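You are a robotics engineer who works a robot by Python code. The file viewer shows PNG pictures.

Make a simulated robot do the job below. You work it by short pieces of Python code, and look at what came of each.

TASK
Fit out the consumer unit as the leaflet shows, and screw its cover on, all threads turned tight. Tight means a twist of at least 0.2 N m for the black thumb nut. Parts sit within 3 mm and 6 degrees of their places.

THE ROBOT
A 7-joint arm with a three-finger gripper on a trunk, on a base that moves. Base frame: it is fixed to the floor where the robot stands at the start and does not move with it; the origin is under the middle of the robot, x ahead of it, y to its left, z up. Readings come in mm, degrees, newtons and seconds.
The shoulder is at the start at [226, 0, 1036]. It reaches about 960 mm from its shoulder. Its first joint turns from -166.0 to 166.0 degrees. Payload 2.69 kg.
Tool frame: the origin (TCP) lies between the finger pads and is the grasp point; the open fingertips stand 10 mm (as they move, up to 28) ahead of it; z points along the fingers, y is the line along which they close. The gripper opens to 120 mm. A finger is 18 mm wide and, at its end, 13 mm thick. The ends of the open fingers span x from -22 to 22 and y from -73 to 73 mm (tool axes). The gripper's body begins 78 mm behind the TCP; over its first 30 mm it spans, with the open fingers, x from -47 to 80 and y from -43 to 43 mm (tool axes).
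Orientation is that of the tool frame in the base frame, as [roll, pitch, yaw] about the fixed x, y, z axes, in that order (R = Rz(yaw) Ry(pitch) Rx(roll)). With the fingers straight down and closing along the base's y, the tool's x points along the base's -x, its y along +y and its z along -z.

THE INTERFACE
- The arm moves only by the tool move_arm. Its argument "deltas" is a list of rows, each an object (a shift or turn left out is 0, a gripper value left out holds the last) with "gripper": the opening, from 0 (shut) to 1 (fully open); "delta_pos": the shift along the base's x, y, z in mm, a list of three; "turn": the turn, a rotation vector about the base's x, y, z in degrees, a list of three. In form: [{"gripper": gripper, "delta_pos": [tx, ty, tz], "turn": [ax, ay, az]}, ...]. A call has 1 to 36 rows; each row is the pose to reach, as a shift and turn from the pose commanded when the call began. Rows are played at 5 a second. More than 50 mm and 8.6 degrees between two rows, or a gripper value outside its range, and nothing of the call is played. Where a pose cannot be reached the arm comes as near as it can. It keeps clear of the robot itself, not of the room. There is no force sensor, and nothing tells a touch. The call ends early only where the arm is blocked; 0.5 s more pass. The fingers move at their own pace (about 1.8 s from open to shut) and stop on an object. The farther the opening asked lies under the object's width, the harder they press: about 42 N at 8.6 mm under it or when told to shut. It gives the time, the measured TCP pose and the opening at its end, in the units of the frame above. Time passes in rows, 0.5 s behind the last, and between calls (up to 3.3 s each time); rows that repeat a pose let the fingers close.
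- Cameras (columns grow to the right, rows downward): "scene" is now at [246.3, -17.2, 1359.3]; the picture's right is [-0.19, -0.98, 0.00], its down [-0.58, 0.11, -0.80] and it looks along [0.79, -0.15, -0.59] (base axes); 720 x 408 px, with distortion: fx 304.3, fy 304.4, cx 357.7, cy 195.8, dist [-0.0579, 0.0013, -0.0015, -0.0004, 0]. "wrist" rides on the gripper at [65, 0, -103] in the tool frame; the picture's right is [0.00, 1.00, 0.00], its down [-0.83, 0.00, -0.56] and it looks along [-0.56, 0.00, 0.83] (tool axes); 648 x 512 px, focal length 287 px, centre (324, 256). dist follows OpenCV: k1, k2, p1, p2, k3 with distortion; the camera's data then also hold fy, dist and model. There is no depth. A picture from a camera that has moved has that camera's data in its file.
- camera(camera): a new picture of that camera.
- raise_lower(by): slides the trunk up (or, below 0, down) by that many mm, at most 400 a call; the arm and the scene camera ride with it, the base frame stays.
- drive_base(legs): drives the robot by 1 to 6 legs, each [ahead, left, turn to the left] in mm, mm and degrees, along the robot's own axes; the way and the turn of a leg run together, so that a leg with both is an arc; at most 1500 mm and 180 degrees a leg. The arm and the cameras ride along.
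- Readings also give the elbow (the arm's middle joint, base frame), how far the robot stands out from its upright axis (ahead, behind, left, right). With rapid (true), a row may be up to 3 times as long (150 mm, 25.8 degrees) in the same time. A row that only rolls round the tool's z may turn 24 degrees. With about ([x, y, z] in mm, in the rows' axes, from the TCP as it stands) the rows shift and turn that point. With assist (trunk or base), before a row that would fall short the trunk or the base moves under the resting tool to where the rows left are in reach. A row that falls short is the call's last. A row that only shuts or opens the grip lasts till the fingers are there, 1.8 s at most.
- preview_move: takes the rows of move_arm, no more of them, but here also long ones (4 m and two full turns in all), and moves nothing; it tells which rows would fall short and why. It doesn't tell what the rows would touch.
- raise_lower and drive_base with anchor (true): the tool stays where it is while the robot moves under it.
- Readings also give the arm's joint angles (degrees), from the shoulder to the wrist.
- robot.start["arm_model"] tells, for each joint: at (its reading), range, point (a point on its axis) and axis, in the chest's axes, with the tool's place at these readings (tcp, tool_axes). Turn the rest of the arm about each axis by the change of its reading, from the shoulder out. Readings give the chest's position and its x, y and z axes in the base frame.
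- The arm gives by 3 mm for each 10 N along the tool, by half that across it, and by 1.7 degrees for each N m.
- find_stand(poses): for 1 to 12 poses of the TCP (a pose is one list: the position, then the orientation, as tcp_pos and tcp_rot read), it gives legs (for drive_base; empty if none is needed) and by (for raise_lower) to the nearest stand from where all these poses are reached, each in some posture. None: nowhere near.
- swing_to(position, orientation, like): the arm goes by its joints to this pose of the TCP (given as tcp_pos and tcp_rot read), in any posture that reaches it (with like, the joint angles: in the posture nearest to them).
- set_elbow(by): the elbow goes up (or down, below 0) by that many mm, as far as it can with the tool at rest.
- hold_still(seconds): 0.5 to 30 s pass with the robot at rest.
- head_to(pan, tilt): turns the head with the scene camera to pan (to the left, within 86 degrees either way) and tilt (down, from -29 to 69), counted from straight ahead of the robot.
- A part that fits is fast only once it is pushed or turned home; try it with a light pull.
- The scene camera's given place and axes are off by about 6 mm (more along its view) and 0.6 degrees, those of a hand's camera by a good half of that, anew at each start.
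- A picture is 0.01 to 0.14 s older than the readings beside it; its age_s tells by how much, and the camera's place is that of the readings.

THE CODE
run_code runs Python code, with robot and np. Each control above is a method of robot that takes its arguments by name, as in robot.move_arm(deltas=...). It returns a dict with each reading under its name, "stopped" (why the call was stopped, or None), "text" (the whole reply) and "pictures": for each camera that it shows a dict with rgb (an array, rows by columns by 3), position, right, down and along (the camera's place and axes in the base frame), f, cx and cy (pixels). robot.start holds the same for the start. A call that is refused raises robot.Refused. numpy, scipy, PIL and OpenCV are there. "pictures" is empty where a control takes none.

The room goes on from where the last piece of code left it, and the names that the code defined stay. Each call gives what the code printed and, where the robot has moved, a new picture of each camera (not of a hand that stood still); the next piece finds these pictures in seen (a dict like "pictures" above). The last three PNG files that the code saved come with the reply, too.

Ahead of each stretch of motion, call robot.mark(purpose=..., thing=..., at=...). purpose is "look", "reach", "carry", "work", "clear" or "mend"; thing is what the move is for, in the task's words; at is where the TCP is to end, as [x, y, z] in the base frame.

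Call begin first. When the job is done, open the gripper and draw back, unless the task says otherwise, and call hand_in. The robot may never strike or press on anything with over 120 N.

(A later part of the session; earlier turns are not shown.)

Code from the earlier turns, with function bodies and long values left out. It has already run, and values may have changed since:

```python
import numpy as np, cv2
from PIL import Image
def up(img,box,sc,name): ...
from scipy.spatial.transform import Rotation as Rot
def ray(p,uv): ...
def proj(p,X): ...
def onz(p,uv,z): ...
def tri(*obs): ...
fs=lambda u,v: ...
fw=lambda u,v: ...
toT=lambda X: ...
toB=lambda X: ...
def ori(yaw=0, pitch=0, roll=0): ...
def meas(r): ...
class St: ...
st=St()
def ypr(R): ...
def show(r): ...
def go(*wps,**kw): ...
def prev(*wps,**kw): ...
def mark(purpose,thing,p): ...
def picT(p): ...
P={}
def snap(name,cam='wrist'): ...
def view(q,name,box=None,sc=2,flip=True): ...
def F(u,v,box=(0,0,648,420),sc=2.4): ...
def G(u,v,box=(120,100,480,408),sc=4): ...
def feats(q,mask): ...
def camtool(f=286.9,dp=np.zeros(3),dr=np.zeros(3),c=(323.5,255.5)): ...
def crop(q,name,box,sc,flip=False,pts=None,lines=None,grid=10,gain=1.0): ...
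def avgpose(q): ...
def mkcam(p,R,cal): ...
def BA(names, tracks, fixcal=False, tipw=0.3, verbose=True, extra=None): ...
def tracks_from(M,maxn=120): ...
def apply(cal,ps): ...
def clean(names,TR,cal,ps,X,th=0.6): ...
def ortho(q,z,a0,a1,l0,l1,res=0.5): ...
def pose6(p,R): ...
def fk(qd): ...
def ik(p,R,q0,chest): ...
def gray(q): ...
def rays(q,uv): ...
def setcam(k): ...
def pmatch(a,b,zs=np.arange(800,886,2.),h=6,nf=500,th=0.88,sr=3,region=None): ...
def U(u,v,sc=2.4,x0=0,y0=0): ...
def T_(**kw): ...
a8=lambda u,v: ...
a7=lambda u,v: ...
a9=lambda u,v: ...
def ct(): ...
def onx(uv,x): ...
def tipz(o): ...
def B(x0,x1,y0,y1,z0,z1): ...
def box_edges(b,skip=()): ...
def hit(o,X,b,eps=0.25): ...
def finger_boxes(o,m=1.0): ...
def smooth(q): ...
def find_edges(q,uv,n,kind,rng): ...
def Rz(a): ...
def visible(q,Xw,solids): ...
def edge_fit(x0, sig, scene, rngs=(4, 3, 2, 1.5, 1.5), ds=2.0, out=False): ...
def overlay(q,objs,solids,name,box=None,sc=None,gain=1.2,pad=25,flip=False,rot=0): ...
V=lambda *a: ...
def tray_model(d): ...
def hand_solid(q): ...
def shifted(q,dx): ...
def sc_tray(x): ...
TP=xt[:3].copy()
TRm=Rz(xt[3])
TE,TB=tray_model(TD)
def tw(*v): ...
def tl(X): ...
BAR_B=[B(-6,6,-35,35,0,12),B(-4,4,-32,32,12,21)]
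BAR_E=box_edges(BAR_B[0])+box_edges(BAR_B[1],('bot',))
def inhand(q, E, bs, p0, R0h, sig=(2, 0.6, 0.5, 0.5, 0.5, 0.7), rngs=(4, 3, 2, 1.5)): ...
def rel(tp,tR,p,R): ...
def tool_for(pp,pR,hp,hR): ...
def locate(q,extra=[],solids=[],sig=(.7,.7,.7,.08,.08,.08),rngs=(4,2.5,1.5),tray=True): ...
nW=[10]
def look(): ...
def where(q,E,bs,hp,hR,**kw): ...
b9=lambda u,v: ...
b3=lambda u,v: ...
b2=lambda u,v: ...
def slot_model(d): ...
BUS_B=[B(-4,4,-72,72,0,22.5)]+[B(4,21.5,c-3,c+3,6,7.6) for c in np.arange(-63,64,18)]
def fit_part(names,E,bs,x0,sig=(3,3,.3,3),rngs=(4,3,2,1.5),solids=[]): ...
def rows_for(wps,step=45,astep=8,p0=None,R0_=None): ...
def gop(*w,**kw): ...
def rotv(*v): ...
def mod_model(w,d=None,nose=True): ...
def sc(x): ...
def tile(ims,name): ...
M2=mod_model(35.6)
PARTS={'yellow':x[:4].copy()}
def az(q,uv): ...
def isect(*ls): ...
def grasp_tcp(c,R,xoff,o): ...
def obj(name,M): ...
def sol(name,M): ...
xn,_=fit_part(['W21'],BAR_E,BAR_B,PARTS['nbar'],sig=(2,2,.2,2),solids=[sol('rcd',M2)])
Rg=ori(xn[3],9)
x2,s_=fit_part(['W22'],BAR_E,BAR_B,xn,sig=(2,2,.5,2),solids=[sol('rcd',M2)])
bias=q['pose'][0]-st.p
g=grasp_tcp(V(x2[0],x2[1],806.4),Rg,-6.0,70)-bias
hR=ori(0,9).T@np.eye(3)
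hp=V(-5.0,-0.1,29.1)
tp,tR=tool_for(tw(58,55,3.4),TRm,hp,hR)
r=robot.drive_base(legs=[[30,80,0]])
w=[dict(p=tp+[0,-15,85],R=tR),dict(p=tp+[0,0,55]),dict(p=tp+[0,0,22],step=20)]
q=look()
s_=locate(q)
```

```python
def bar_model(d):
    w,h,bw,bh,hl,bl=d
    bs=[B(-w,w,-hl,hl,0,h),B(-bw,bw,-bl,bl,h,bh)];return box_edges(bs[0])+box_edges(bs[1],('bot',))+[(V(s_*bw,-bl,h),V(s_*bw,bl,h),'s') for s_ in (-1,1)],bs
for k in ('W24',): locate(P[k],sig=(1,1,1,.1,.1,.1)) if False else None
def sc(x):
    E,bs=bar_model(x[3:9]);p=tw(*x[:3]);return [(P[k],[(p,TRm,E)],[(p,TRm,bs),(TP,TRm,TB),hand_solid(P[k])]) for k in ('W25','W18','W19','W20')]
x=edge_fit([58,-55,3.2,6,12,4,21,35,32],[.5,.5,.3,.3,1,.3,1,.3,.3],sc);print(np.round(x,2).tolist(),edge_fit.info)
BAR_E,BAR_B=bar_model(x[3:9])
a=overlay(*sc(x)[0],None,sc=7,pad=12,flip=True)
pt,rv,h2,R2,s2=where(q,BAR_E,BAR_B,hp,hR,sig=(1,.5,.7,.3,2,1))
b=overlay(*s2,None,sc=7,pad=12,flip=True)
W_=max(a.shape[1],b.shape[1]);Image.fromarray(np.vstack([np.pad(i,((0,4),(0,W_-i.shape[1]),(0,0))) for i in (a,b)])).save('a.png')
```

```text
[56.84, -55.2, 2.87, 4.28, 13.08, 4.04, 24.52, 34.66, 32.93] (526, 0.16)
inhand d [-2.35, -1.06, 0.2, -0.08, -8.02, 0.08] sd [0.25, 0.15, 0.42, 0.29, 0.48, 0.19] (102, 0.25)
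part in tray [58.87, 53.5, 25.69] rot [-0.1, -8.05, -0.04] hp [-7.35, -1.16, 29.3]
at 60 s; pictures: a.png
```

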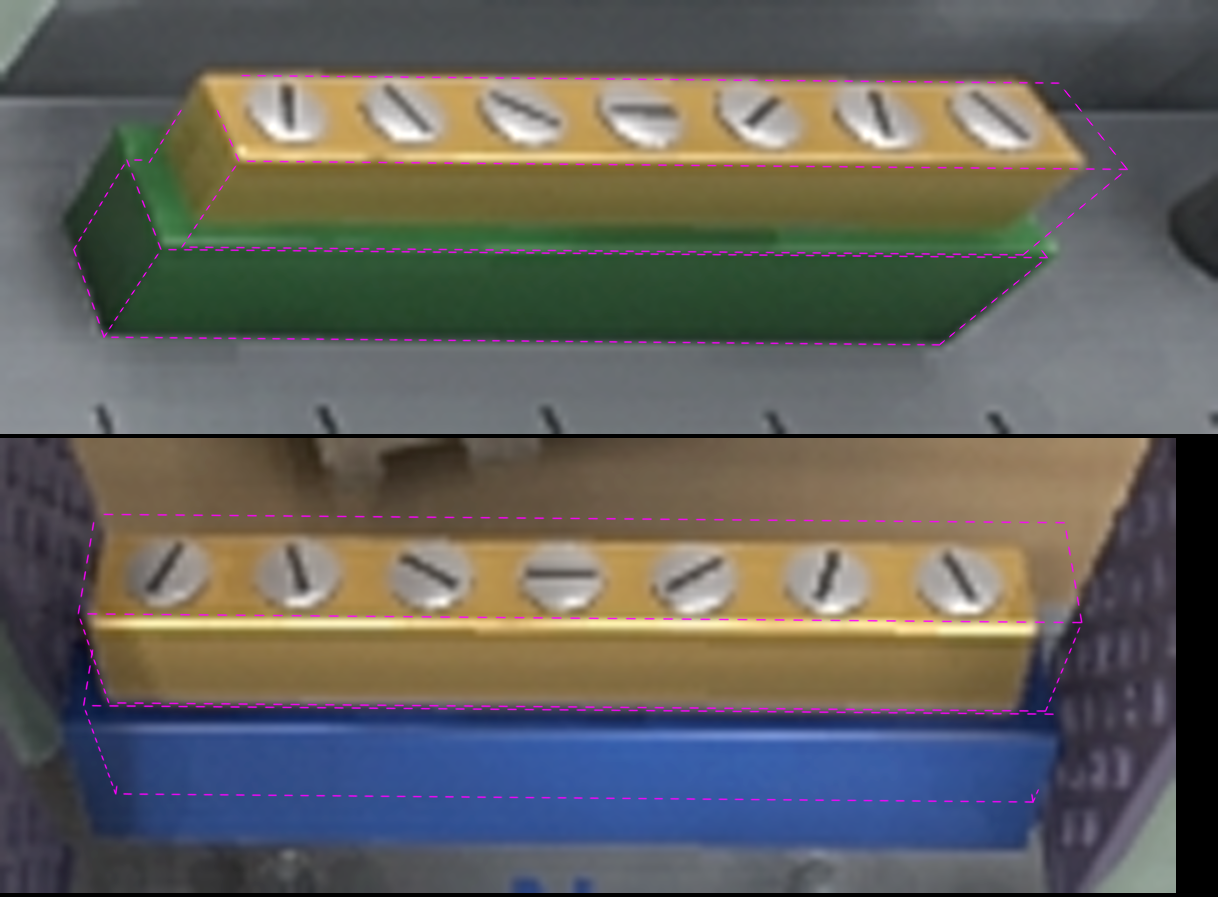

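```python
x=edge_fit([58,-55,3.2,6,12,4,21,35,32],[.3,.3,.2,.1,.7,.1,.7,.1,.1],sc,rngs=(1.5,1.25));print(np.round(x,2).tolist(),edge_fit.info)
BAR_E,BAR_B=bar_model(x[3:9])
a=overlay(*sc(x)[0],None,sc=7,pad=12,flip=True)
pt,rv,h2,R2,s2=where(q,BAR_E,BAR_B,hp,hR,sig=(1,.5,.7,.3,2,1),rngs=(2.5,2,1.5))
b=overlay(*s2,None,sc=7,box=(238,200,402,272),flip=True)
c=crop(P['W23'],None,(238,200,402,272),7,flip=True,grid=0,gain=1.2)
def vt(ims,name):
    W_=max(i.shape[1] for i in ims);Image.fromarray(np.vstack([np.pad(i,((0,4),(0,W_-i.shape[1]),(0,0))) for i in ims])).save(name)
vt((a,b,c),'a.png')
```

```text
[58.16, -55.22, 3.21, 5.86, 11.91, 3.91, 20.76, 34.91, 31.98] (315, 0.14)
inhand d [1.0, 0.02, -0.49, 0.03, 5.91, 0.25] sd [0.15, 0.08, 0.22, 0.28, 0.44, 0.22] (181, 0.26)
part in tray [55.46, 54.59, 25.85] rot [-0.18, 5.88, -0.24] hp [-4.0, -0.08, 28.61]
at 60 s; pictures: a.png
```

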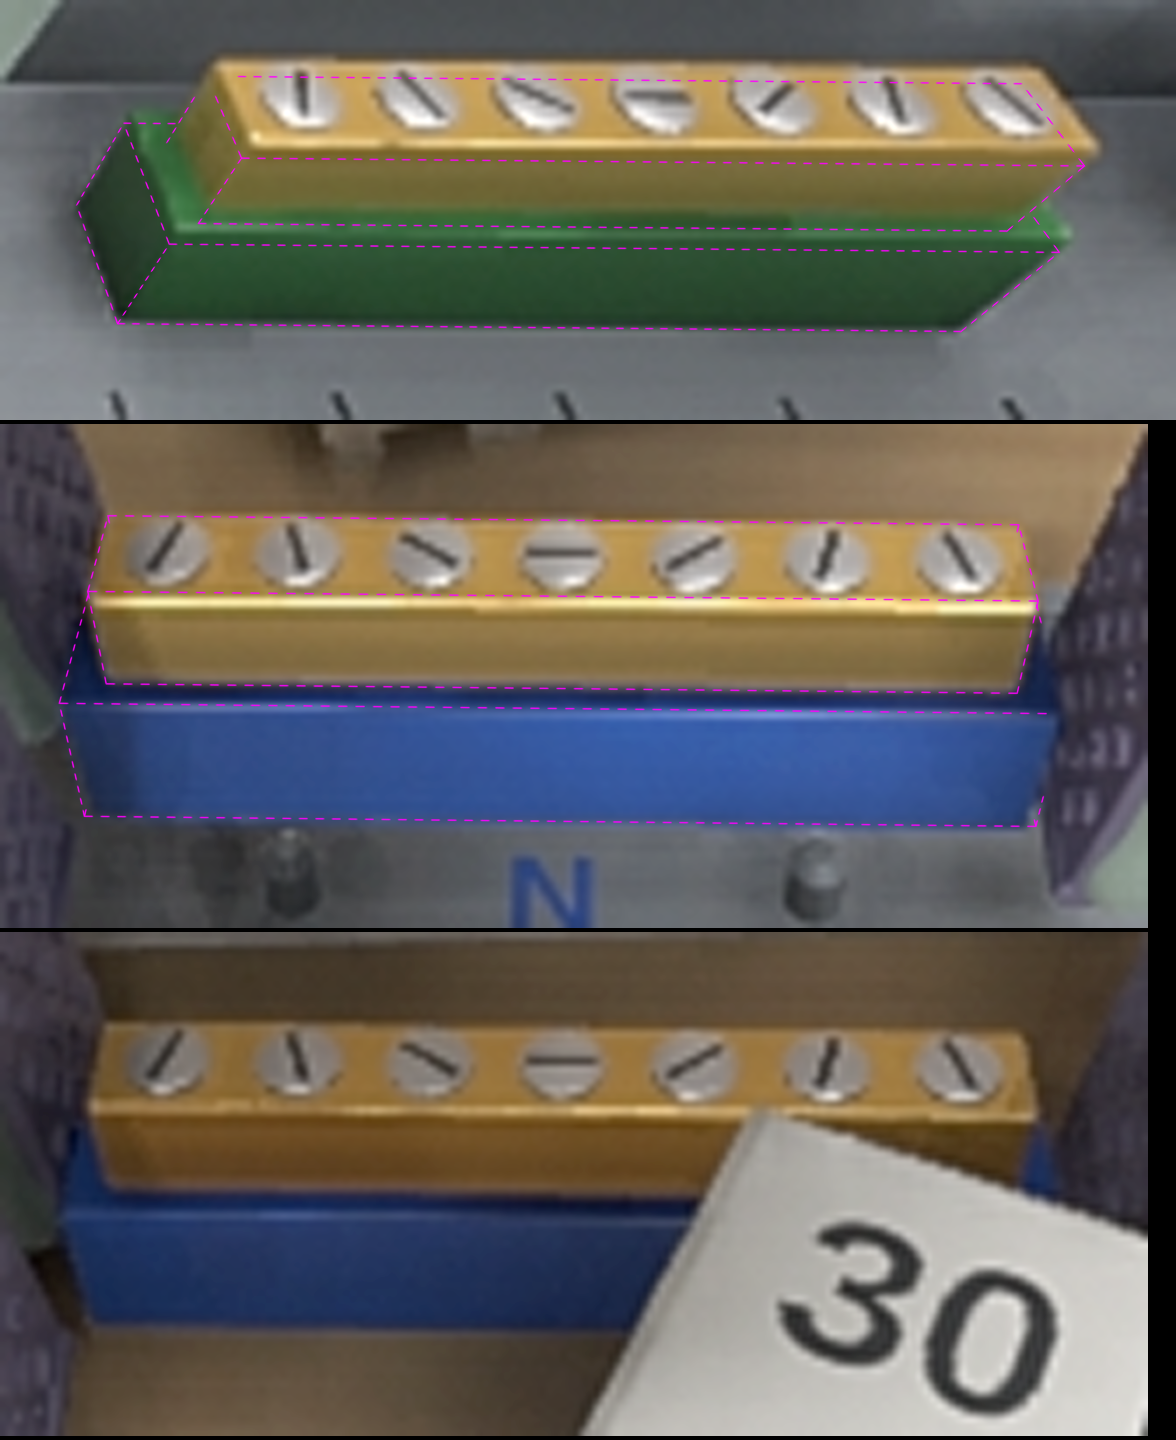

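```python
def sc(x):
    E,bs=bar_model(x[7:13]);p=tw(*x[:3]);p2=x[3:6];R2=Rz(x[6])
    return [(P[k],[(p,TRm,E)],[(p,TRm,bs),(TP,TRm,TB),hand_solid(P[k])]) for k in ('W25','W18','W20')]+[(P[k],[(p2,R2,E)],[(p2,R2,bs),hand_solid(P[k])]) for k in ('W3','W6','W7','W8','W9')]
x=edge_fit([58,-55,3.2,926.5,182.15,799,-3.1,6,13.7,4,22.7,35,32],[.3,.3,.3,.5,.5,1,.3,.1,.7,.1,.7,.1,.1],sc,rngs=(1.5,1.25));print(np.round(x,2).tolist(),edge_fit.info)
BAR_E,BAR_B=bar_model(x[7:13])
a=overlay(*sc(x)[0],None,sc=7,pad=12,flip=True);c=overlay(*sc(x)[5],None,sc=9,pad=12,flip=True)
pt,rv,h2,R2,s2=where(q,BAR_E,BAR_B,hp,hR,sig=(1,.5,1,.3,1,1),rngs=(2.5,2,1.5))
b=overlay(*s2,None,sc=7,box=(238,200,402,272),flip=True)
vt((a,b,c),'a.png')
```

```text
[58.23, -55.18, 3.4, 926.65, 182.22, 799.46, -3.05, 6.03, 13.48, 3.94, 22.3, 34.92, 31.91] (1446, 0.22)
inhand d [0.01, 0.09, 1.16, -0.05, 1.66, 0.2] sd [0.14, 0.08, 0.23, 0.28, 0.33, 0.19] (189, 0.24)
part in tray [56.69, 54.64, 24.37] rot [-0.11, 1.63, -0.17] hp [-4.99, -0.01, 30.26]
at 60 s; pictures: a.png
```

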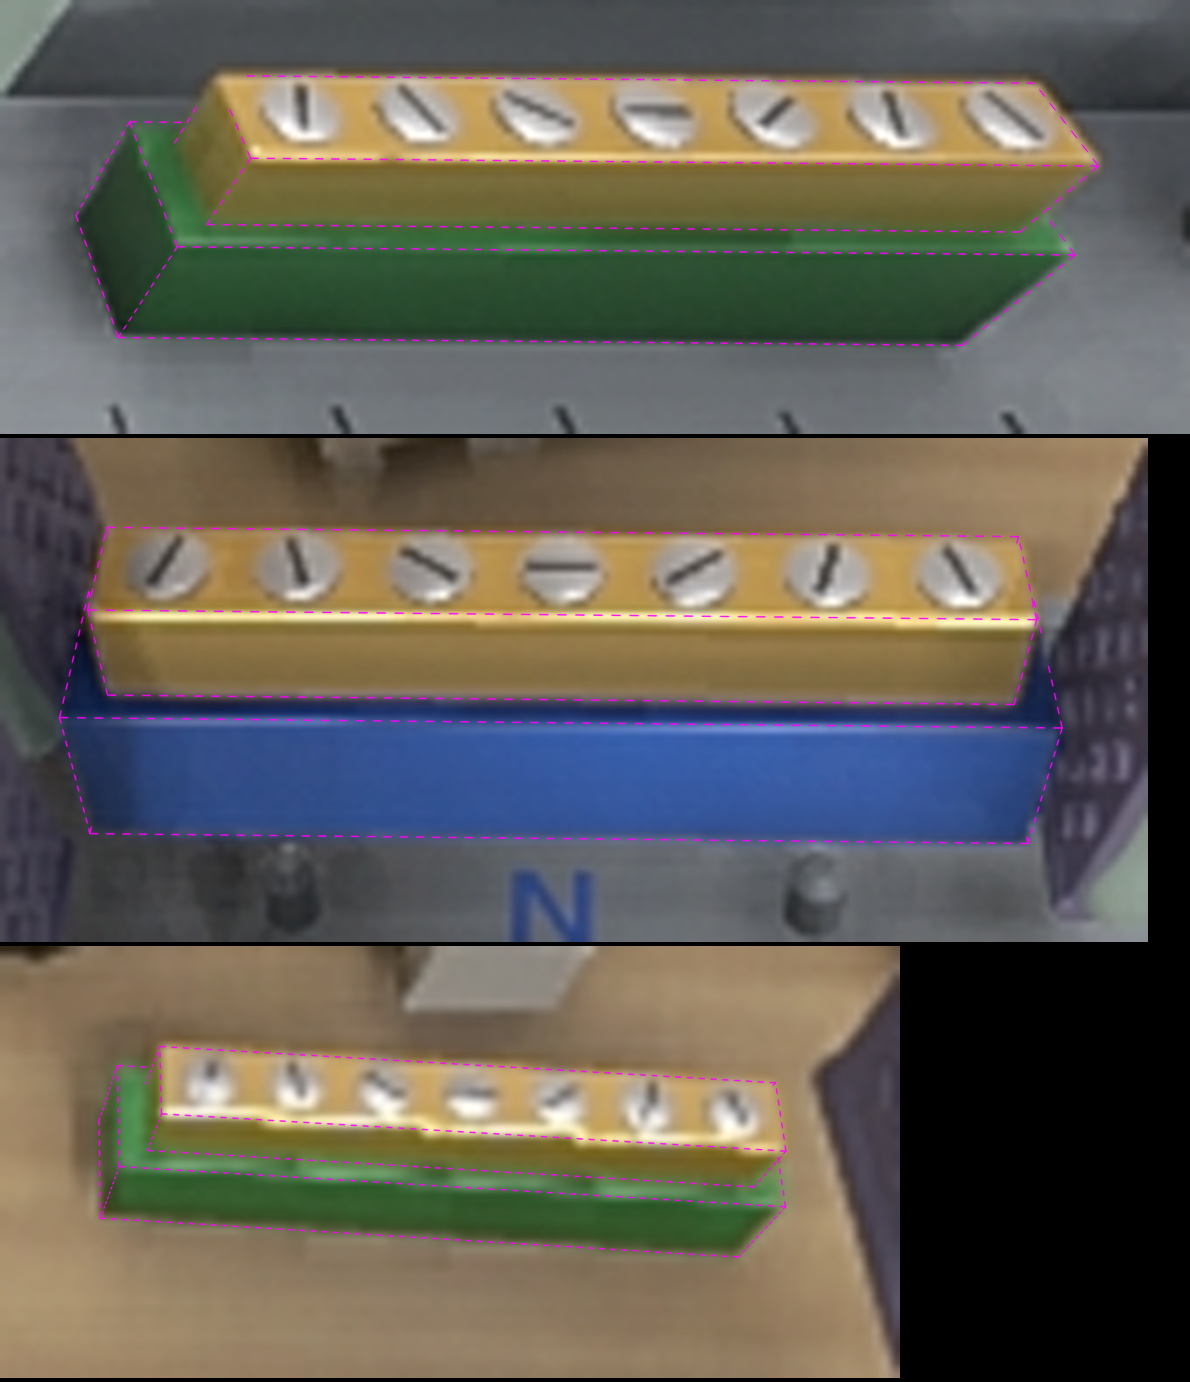

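```python
ZT=799.5
hp=h2.copy();st.held=(hp,hR,BAR_B)
seat=st.p+TRm@(V(58.15,54.9,3.4)-pt)
mark('work','blue neutral bar',seat)
go(dict(p=seat+[0,0,12]),dict(p=seat+[0,0,6]),dict(p=seat+[0,0,-6.5],step=3.5))
q=look();s_=locate(q,sig=(1,1,3,.2,.2,.2));pt,*_=where(q,BAR_E,BAR_B,hp,hR,sig=(1,.5,1,.3,1,1),rngs=(2.5,2,1.5))
if abs(pt[2]-3.4)<1:
    go(dict(p=seat+[0,0,2.5],step=6))
    q=look();s_=locate(q,sig=(1,1,3,.2,.2,.2));where(q,BAR_E,BAR_B,hp,hR,sig=(1,.5,1,.3,1,1),rngs=(2.5,2,1.5))
```

```text
t 61.5 T [853.9 322.3 833.3] ypr [0.3 9.3 0.2] err [-1.4  0.   7.2] open 70.0 J [-106.8, 81.3, 81.1, 126.4, 94.8, 93.6, 161.5] elb [472.  404.3 989.9] stop None
W26 loc-cmd [-1.65, -0.32, 6.48] rot [-0.04, -0.01, 0.21] sd [0.05, 0.04, 0.06] (247, 0.12)
inhand d [-0.23, -0.1, -0.18, 0.09, -0.28, 0.47] sd [0.15, 0.09, 0.25, 0.28, 0.33, 0.19] (181, 0.27)
part in tray [58.19, 54.94, 3.47] rot [-0.05, -0.29, -0.27] hp [-5.22, -0.11, 30.08]
t 62.2 T [854.1 322.3 833.4] ypr [ 0.3  8.8 -0. ] err [-1.2  0.1 -1.7] open 70.0 J [-106.6, 81.6, 81.0, 126.4, 94.4, 93.9, 161.3] elb [472.3 402.8 990.2] stop None
W27 loc-cmd [-1.49, -0.31, -2.45] rot [-0.07, 0.37, 0.21] sd [0.04, 0.04, 0.07] (248, 0.12)
inhand d [-0.27, -0.1, -0.1, 0.06, -0.44, 0.51] sd [0.15, 0.09, 0.25, 0.28, 0.34, 0.19] (183, 0.31)
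part in tray [58.2, 54.94, 3.41] rot [-0.05, -0.07, -0.3] hp [-5.26, -0.11, 30.16]
at 62 s; pictures: scene, wrist
```

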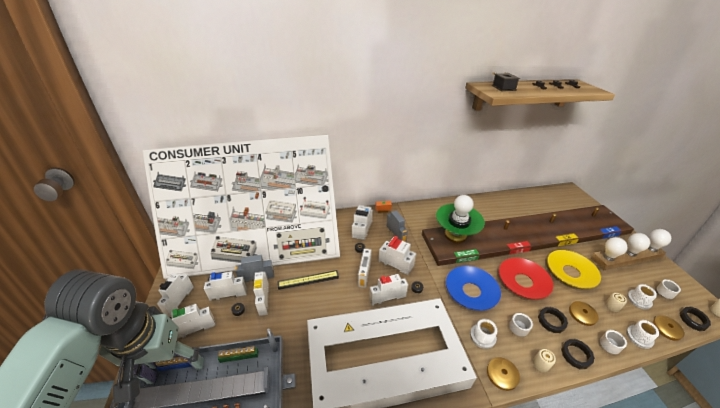

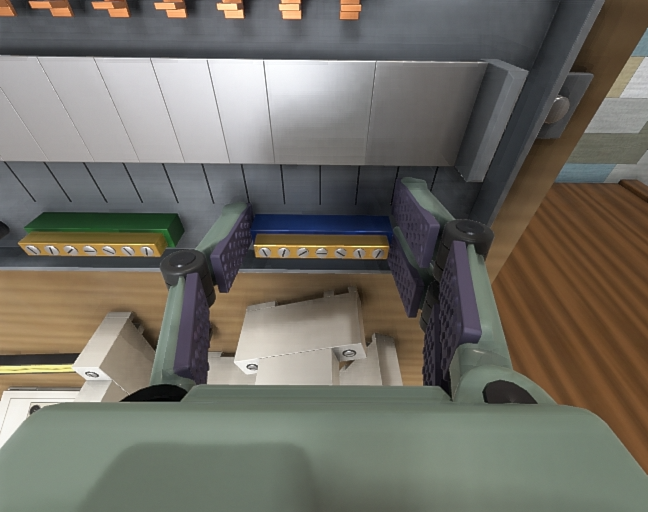

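```python
MD=[40,43.6,22.4,64.7]
M1=mod_model(17.6);M2=mod_model(35.6)
def guess(k,uvA,uvB,z,off=0):
    a,b=onz(P[k],F(*uvA),z),onz(P[k],F(*uvB),z);d=b-a
    hd=np.degrees(np.arctan2(d[1],d[0]));c=(a+b)/2+Rz(hd)@V(0,off,0);print(c,hd,np.linalg.norm(d));return V(c[0],c[1],ZT,hd)
zs=ZT+44
G0=dict(main=guess('W2',(903,360),(1017,437),zs),red=guess('W2',(793,605),(953,588),zs),green=guess('W6',(570,386),(737,345),zs),blue=guess('W6',(732,210),(879,208),zs),black=guess('W6',(514,260),(594,156),zs),spd=guess('W2',(752,486),(802,374),zs))
ims=[]
for nm,names,M in [('main',['W2'],M2),('red',['W2'],M1),('green',['W3','W6','W8','W9'],M1),('blue',['W3','W6','W8','W9'],M1),('black',['W6','W7'],M1)]:
    x,s_=fit_part(names,*M,G0[nm],sig=(2,2,.2,2));PARTS[nm]=x;ims.append(overlay(*s_[0],None,sc=4,pad=10,flip=True))
tile(ims,'a.png')
a=crop(P['W2'],None,(295,185,355,280),8,flip=True,grid=0);b=crop(P['W3'],None,(40,160,115,255),8,flip=True,grid=0);tile((a,b),'b.png')
```

```text
[1037.4 -140.9  843.5] -132.04041755884074 62.59819871242337
[945.  -95.6 843.5] -83.52469364399292 62.545319354961265
[936.5 309.1 843.5] -73.05754968244071 62.4077501452923
[1013.4  253.   843.5] -88.28783572461396 61.803847840258584
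[1014.1  358.2  843.5] -22.417958936866764 63.27346245366795
[1020.7  -58.4  843.5] -20.628683946220267 62.178135096844215
fit [1037.46, -140.97, 799.56, -132.03] sd [0.16, 0.1, 0.19, 0.22] (223, 0.14)
fit [945.04, -95.19, 799.47, -83.29] sd [0.09, 0.08, 0.19, 0.17] (200, 0.16)
fit [936.41, 309.01, 799.39, -72.82] sd [0.04, 0.06, 0.1, 0.08] (607, 0.17)
fit [1013.37, 253.1, 799.39, -88.14] sd [0.08, 0.05, 0.11, 0.11] (608, 0.18)
fit [1015.07, 359.87, 799.5, -21.2] sd [1.22, 0.59, 0.2, 0.44] (68, 0.1)
at 62 s; pictures: b.png
```

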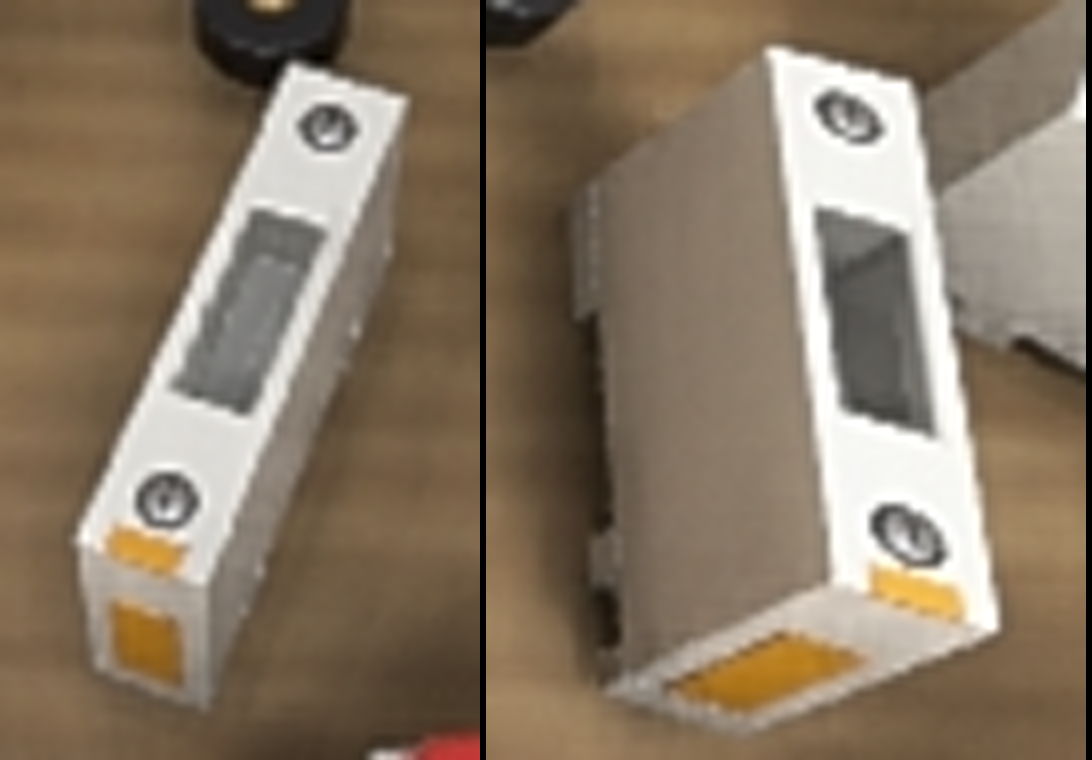

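```python
PARTS['spd']=G0['spd']
def gpose(x,xoff,ztip,wd,dyaw=90,pitch=0):
    R=ori(x[3]+dyaw,pitch);return grasp_tcp(V(x[0],x[1],ZT+ztip),R,xoff,wd),R
mark('clear','blue neutral bar',seat+[0,0,80])
go(dict(p=seat+[0,0,0.5],g=75,n=2),dict(p=seat+[-2,0,30],step=15),dict(p=seat+[-2,-10,85]));st.held=None
g,Rg=gpose(PARTS['main'],0,47,44.8)
mark('reach','main switch',g)
gop(dict(p=[900,180,945],R=ori(-5,4),g=58),dict(p=[1010,-90,940],R=Rg),dict(p=g+[0,0,36]))
q=look();print(q['pose'][0]-st.p)
x,s_=fit_part(['W%d'%nW[0]],*M2,PARTS['main'],sig=(2,2,.5,2));overlay(*s_[0],'a.png',pad=40);
```

```text
t 63.9 T [853.6 311.3 918.3] ypr [0.4 9.1 0.1] err [ 0.3 -0.9  0.7] open 74.9 J [-103.7, 88.0, 69.8, 124.8, 83.5, 99.4, 158.4] elb [ 489.1  408.5 1036.3] stop None
t 67.0 T [1035.3 -140.5  908.8] ypr [-42.   -0.5   0.3] err [-2.1  0.5 -0.2] open 57.9 J [-26.7, 101.1, 84.6, 94.5, 78.5, 94.9, 153.4] elb [ 873.4  177.2 1110.9] stop None
W28 [-2.1 -0.8 -0.1]
fit [1037.54, -140.99, 799.46, -132.23] sd [0.07, 0.07, 0.2, 0.12] (168, 0.19)
at 67 s; pictures: scene, wrist, a.png
```

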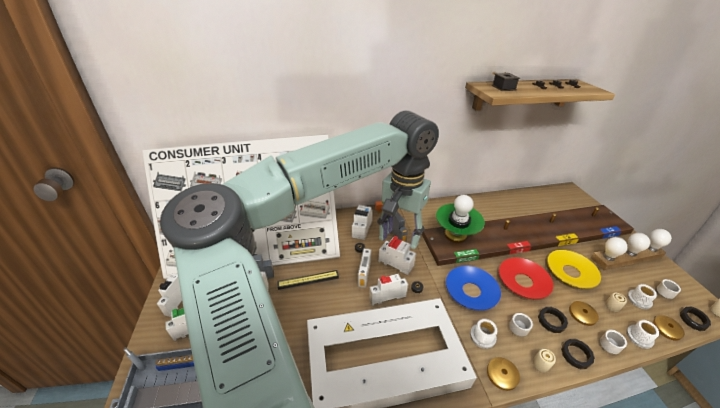

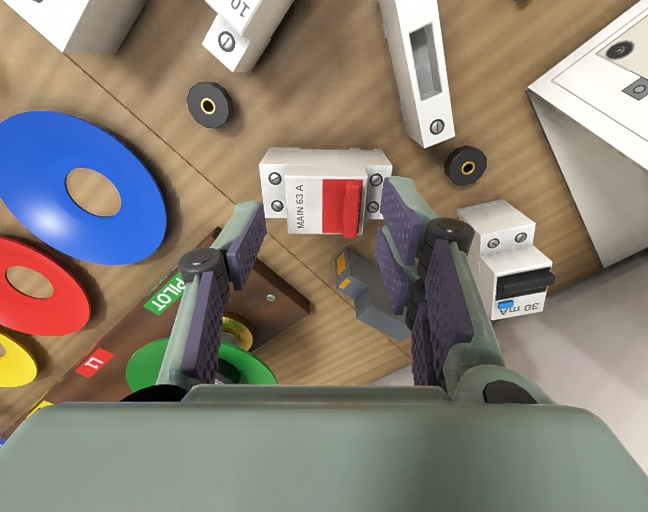

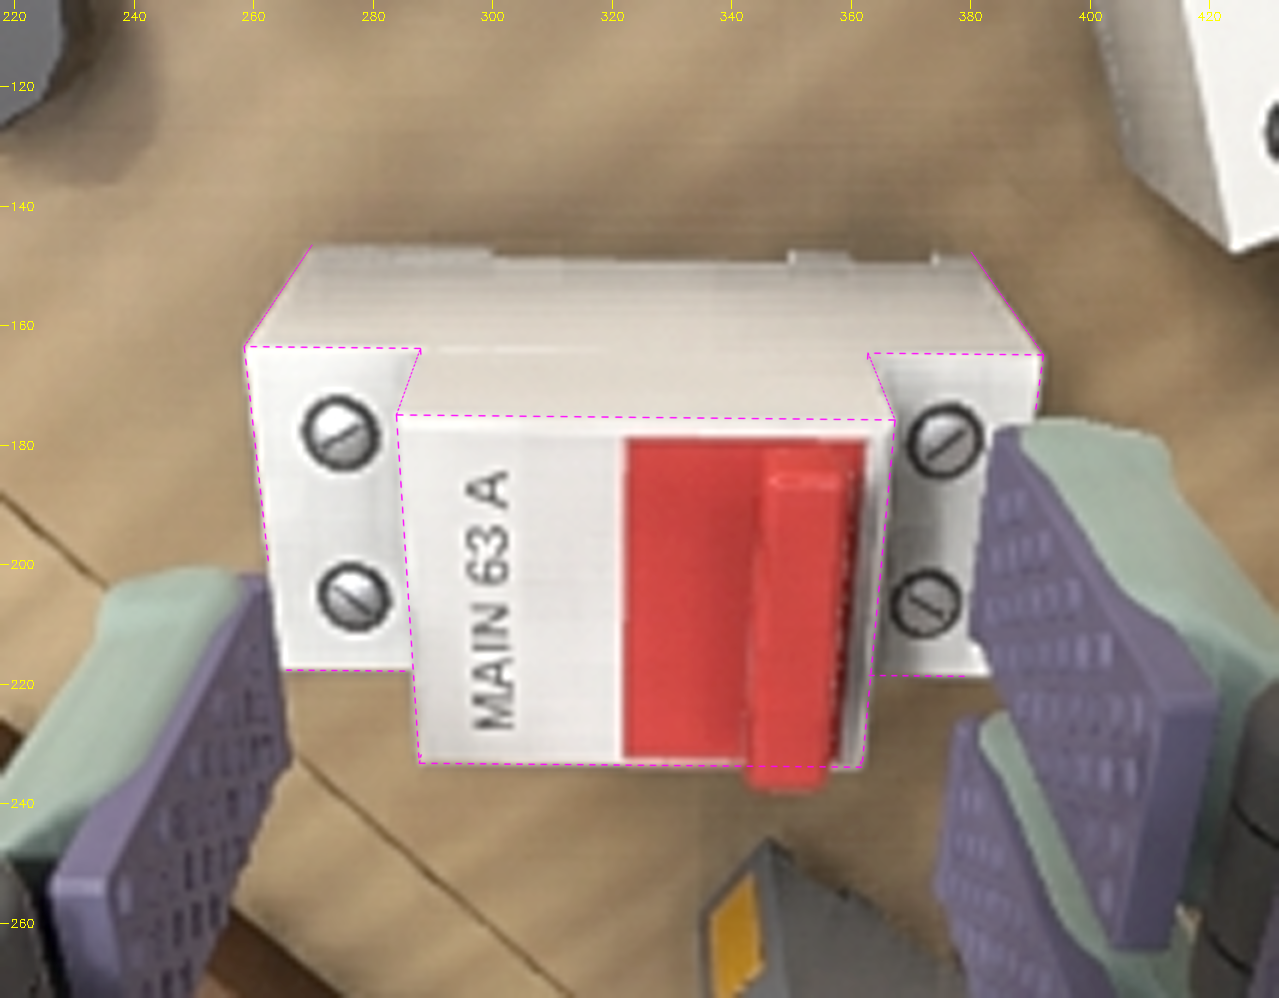

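```python
def descend_grasp(q,x,M,xoff,ztip,wd,dyaw=90,pitch=0,close=None):
    g,Rg=gpose(x,xoff,ztip,wd,dyaw,pitch);p,R=q['pose']
    g=g-(p-st.p);dR=st.R@R.T
    dz=st.p[2]-g[2]
    go(dict(p=g+[0,0,dz*0.62],R=Rot.from_rotvec(Rot.from_matrix(dR).as_rotvec()*0.7).as_matrix()@Rg),dict(p=g,step=12),dict(g=max(0,wd-14) if close is None else close))
    q=look()
    hR=Rg.T@Rz(x[3]);hp=rel(*q['pose'],x[:3],Rz(x[3]))[0];hp[1]=0
    h2,R2,s_=inhand(q,*M,hp,hR,sig=(1.5,.7,.7,.4,.5,.5),rngs=(3,2,1.5));print('hp',h2)
    st.held=(h2,hR,M[1]);st.M=M
    return s_
placed=[]   # (p,R,E,bs)
def loc2(q,**kw): return locate(q,extra=[(p,R,E) for p,R,E,bs in placed if E is not None],solids=[(p,R,bs) for p,R,E,bs in placed],**kw)
placed+= [(tw(58.2,-55.1,3.4),TRm,None,BAR_B),(tw(58.2,55,3.4),TRm,None,BAR_B),(tw(-47.8,0,3.5),TRm,None,BUS_B)]
def check(contact=False,img=None):
    q=look();s_=loc2(q,sig=(1.2,1.2,3,.25,.25,.25) if contact else (.8,.8,.8,.1,.1,.1))
    hp,hR,_=st.held
    pt,rv,h2,R2,s2=where(q,*st.M,hp,hR,sig=(1,.5,.7,.5,.7,.5),rngs=(3,2,1.5))
    if img:
        p,R=q['pose'];overlay(q,s_[1]+[(p+R@h2,R@R2,st.M[0])],s_[2][:-1]+[(p+R@h2,R@R2,st.M[1])],img,box=(130,20,560,380))
    return pt,rv,h2,R2
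PARTS['main']=x
descend_grasp(q,x,M2,0,47,44.8)
hp,hR,_=st.held
tp,tR=tool_for(tw(0,90,13.6),TRm,hp,hR)
mark('carry','main switch',tp)
gop(dict(p=st.p+[0,0,45],step=25),dict(p=st.p+[-5,5,92],R=Rz(5)@st.R),dict(p=tp+[15,-40,80],R=Rz(-6)@tR),dict(p=tp+[0,-5,45],R=tR),dict(p=tp+[0,-3,10],step=18))
pt,rv,h2,R2=check(img='a.png')
```

```text
t 68.9 T [1039.1 -140.5  873. ] ypr [-42.    0.4  -0.1] err [-0.6 -0.3 -0.1] open 44.7 J [-27.5, 98.3, 87.1, 95.9, 81.6, 91.6, 153.4] elb [ 873.6  185.1 1092.5] stop None
W29 inhand d [0.08, -0.01, -0.23, -0.16, 0.01, 0.11] sd [0.12, 0.1, 0.15, 0.12, 0.13, 0.13] (184, 0.15)
hp [ 0.8 -0.  73.2]
t 74.1 T [804.6 355.7 895.8] ypr [90.  -0.2  0. ] err [-0.7  1.  -1.2] open 44.7 J [-111.7, 101.6, 81.5, 121.5, 75.5, 90.9, 79.4] elb [ 442.3  387.1 1115.7] stop None
W30 loc-cmd [-0.4, 0.77, -2.04] rot [-0.26, -0.01, -0.15] sd [0.17, 0.13, 0.13] (155, 0.16)
inhand d [0.19, 0.07, 0.03, -0.17, 0.22, 0.14] sd [0.12, 0.1, 0.17, 0.12, 0.14, 0.15] (170, 0.15)
part in tray [-0.46, 87.26, 21.53] rot [-0.47, 0.16, -0.29] hp [1.03, 0.06, 73.21]
at 74 s; pictures: scene, wrist, a.png
```

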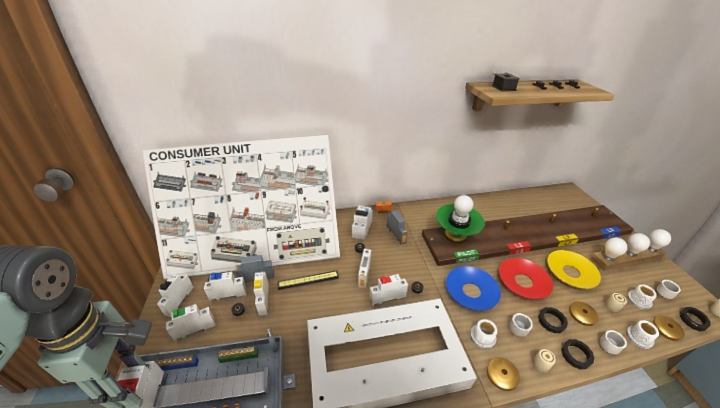

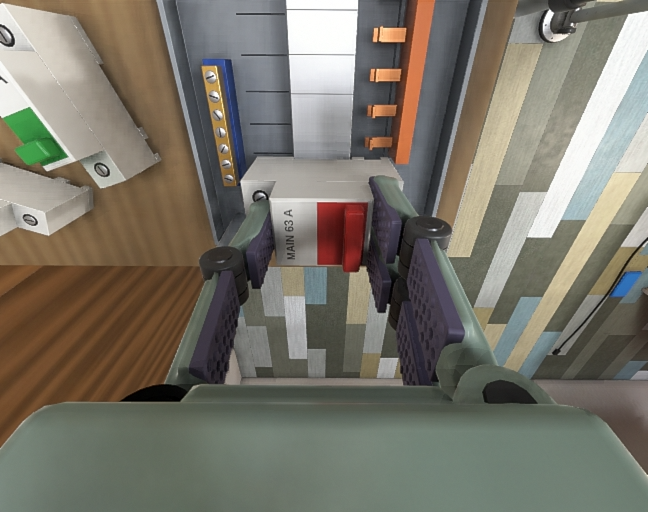

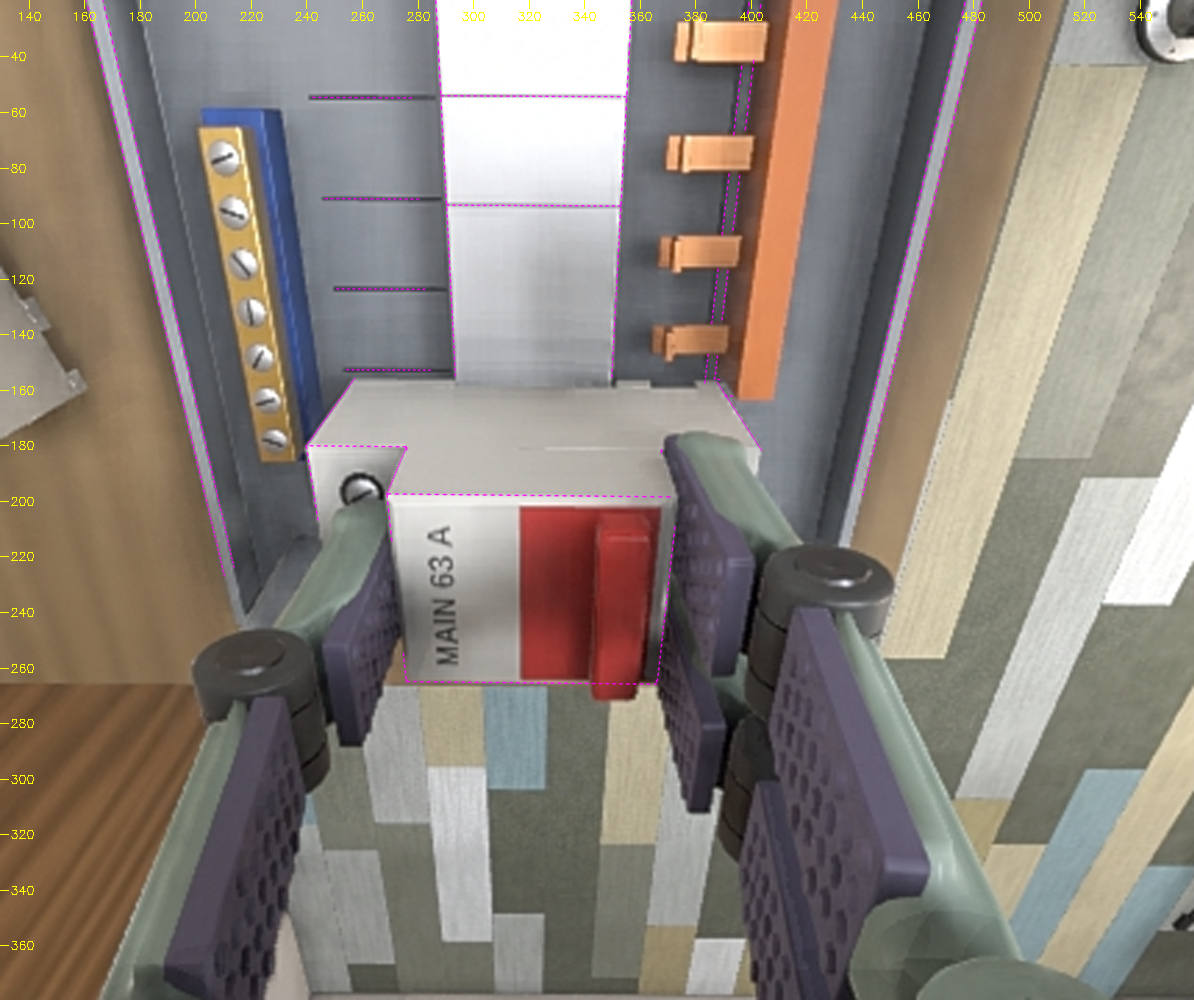

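```python
def aim(pt,rv,h2,tgt,k=0.8):
    Rn=Rot.from_rotvec(TRm@(-k*rv),degrees=True).as_matrix()@st.R
    return st.p+(st.R@h2-Rn@h2)+TRm@(np.array(tgt,float)-pt),Rn
seat,Rn=aim(pt,rv,h2,(0,90,13.6))
mark('work','main switch',seat)
go(dict(p=seat+[0,0,7.5],R=Rn,n=2),dict(p=seat+[0,0,-7.5],step=3.8))
pt,rv,h2,R2=check(True,'a.png')
```

```text
t 75.6 T [805.3 358.  886.8] ypr [90.4  0.3  0. ] err [-0.2  1.1  5.2] open 44.7 J [-111.4, 101.3, 82.8, 121.6, 77.0, 90.3, 78.8] elb [ 446.4  390.  1113.1] stop None
W31 loc-cmd [-0.22, 0.75, 4.73] rot [-0.09, 0.21, 0.06] sd [0.24, 0.19, 0.15] (137, 0.18)
inhand d [0.07, -0.15, 0.16, 0.11, 0.08, -0.13] sd [0.12, 0.1, 0.19, 0.13, 0.14, 0.13] (162, 0.12)
part in tray [0.11, 90.31, 12.75] rot [0.21, -0.03, 0.43] hp [0.91, -0.16, 73.34]
at 76 s; pictures: scene, wrist, a.png
```

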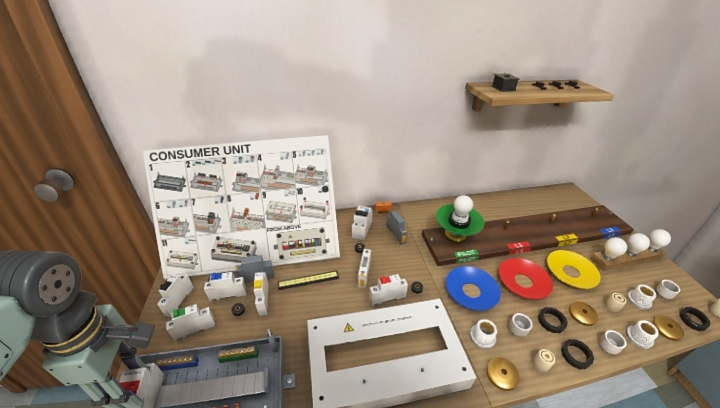

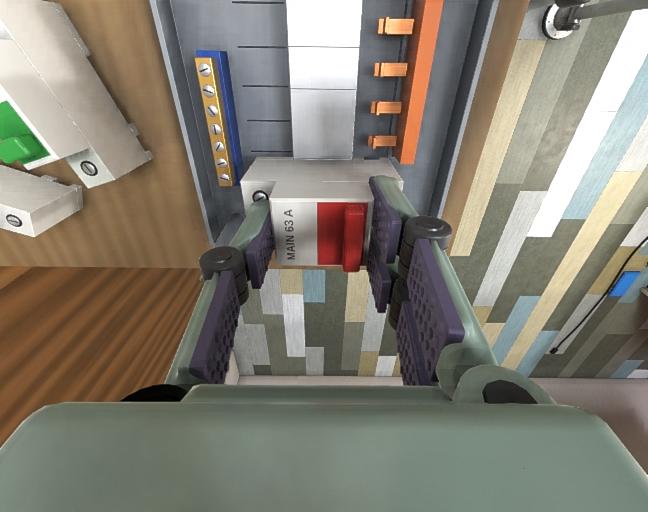

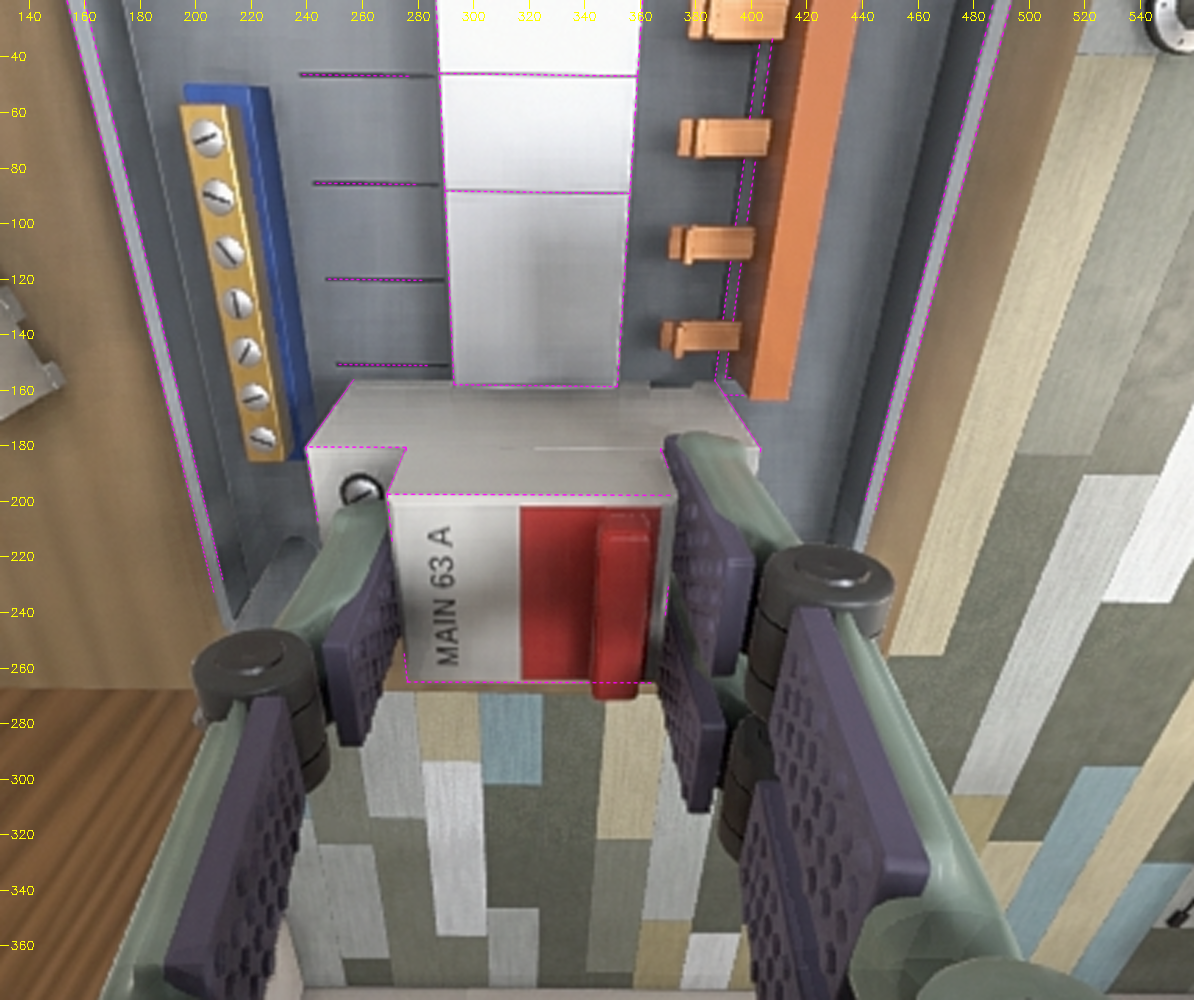

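```python
go(dict(p=seat+[0,0,2.2],step=6))
pt,rv,h2,R2=check(True)
```

```text
t 76.2 T [805.3 358.  886.8] ypr [90.4  0.3  0. ] err [-0.2  1.1 -4.5] open 44.7 J [-111.5, 101.4, 82.6, 121.7, 76.8, 90.3, 78.8] elb [ 446.   391.1 1111.7] stop None
W32 loc-cmd [-0.18, 0.76, -4.97] rot [-0.09, 0.24, 0.06] sd [0.24, 0.19, 0.15] (137, 0.17)
inhand d [0.09, -0.11, 0.35, 0.03, 0.18, -0.11] sd [0.12, 0.1, 0.2, 0.14, 0.14, 0.14] (155, 0.11)
part in tray [0.09, 90.29, 12.54] rot [0.1, 0.08, 0.4] hp [0.93, -0.13, 73.54]
at 76 s; pictures: scene, wrist
```

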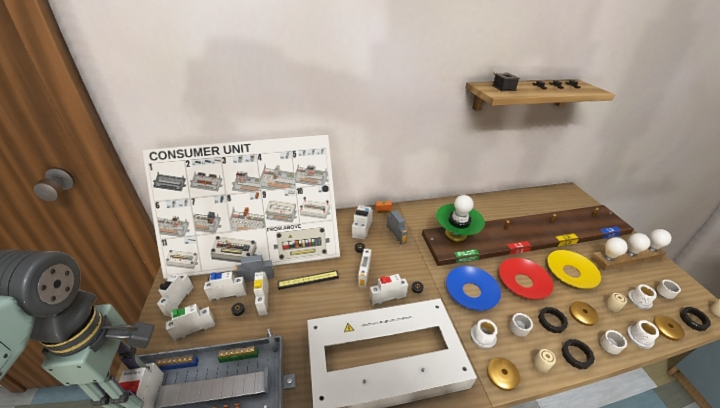

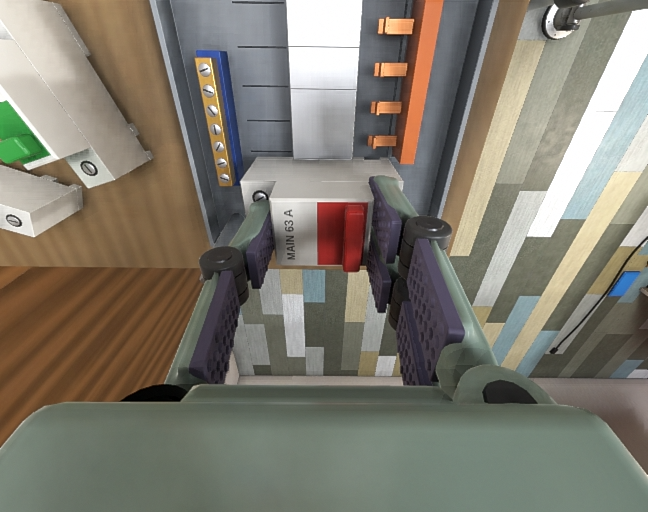

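```python
ZM=12.7
def release(name,seat,g,up=42,dy=0):
    mark('clear',name,seat+[0,dy,up])
    st.held=None
    return [dict(p=seat,g=g,n=2),dict(p=seat+[0,dy,up],step=22)]
def hover_fit(name,M,img='a.png',sig=(2,2,.5,2),solids=[]):
    q=look();x0=PARTS[name]
    x,s_=fit_part(['W%d'%nW[0]],*M,x0,sig=sig,solids=solids)
    if img: overlay(*s_[0],img,pad=40,sc=4)
    n,e=edge_fit.info
    assert n>70 and e<0.33 and np.linalg.norm(x[:2]-x0[:2])<4,'part not where expected'
    PARTS[name]=x;return q,x
placed.append((tw(0,90.1,ZM),TRm,*M2))
go(*release('main switch',seat+[0,0,-0.9],57))
g,Rg=gpose(PARTS['rcd'],-5.2,47,44.8)
mark('reach','RCD',g)
gop(dict(p=[900,215,950],R=ori(82)),dict(p=[1100,-70,940],R=Rg),dict(p=g+[0,0,37]))
q,x=hover_fit('rcd',M2)
descend_grasp(q,x,M2,-5.2,47,44.8)
hp,hR,_=st.held
tp,tR=tool_for(tw(0,54,ZM),TRm,hp,hR)
mark('carry','RCD',tp)
gop(dict(p=st.p+[0,0,40],step=25),dict(p=st.p+[-25,-3,90]),dict(p=[1030,-30,st.p[2]+92],R=Rz(10)@st.R),dict(p=tp+[10,-45,82],R=tR),dict(p=tp+[0,-12,40]),dict(p=tp+[0,-4,11],step=16))
pt,rv,h2,R2=check(img='b.png')
```

```text
t 77.5 T [805.4 358.  931.8] ypr [90.4  0.3  0. ] err [-0.1  1.1  1.6] open 57.3 J [-111.5, 104.2, 77.6, 119.5, 71.9, 93.6, 79.7] elb [ 446.1  387.2 1132.6] stop None
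t 80.8 T [1173.1  -88.4  911.4] ypr [63.8 -0.   0.2] err [ 0.2 -0.8  1.4] open 57.3 J [-18.5, 103.6, 94.1, 61.4, 76.1, 93.2, 73.6] elb [ 882.6  128.3 1120. ] stop None
W33 fit [1175.95, -82.61, 799.32, -26.34] sd [0.07, 0.08, 0.23, 0.12] (173, 0.21)
t 82.7 T [1172.6  -87.1  872.3] ypr [63.3  0.1 -0. ] err [-0.4 -0.8  0.6] open 44.8 J [-19.6, 100.8, 95.6, 63.9, 77.9, 89.9, 73.1] elb [ 884.8  136.7 1100.7] stop None
W34 inhand d [0.41, -0.1, 0.14, 0.14, 0.38, -0.34] sd [0.15, 0.12, 0.17, 0.14, 0.15, 0.18] (150, 0.19)
hp [-4.3 -0.1 73.7]
t 87.2 T [805.3 313.7 896.6] ypr [90.   0.2 -0.1] err [ 0.1  1.2 -1. ] open 44.8 J [-109.8, 99.2, 78.6, 127.3, 75.9, 93.3, 71.3] elb [ 454.5  394.8 1101.7] stop None
W35 loc-cmd [0.36, 0.43, -1.03] rot [0.11, -0.06, -0.07] sd [0.1, 0.13, 0.1] (199, 0.17)
inhand d [-0.07, 0.06, -0.28, -0.02, 0.13, -0.01] sd [0.15, 0.11, 0.19, 0.13, 0.16, 0.15] (159, 0.2)
part in tray [0.38, 50.64, 22.96] rot [-0.02, -0.05, -0.06] hp [-4.39, -0.04, 73.4]
at 87 s; pictures: scene, wrist, a.png, b.png
```

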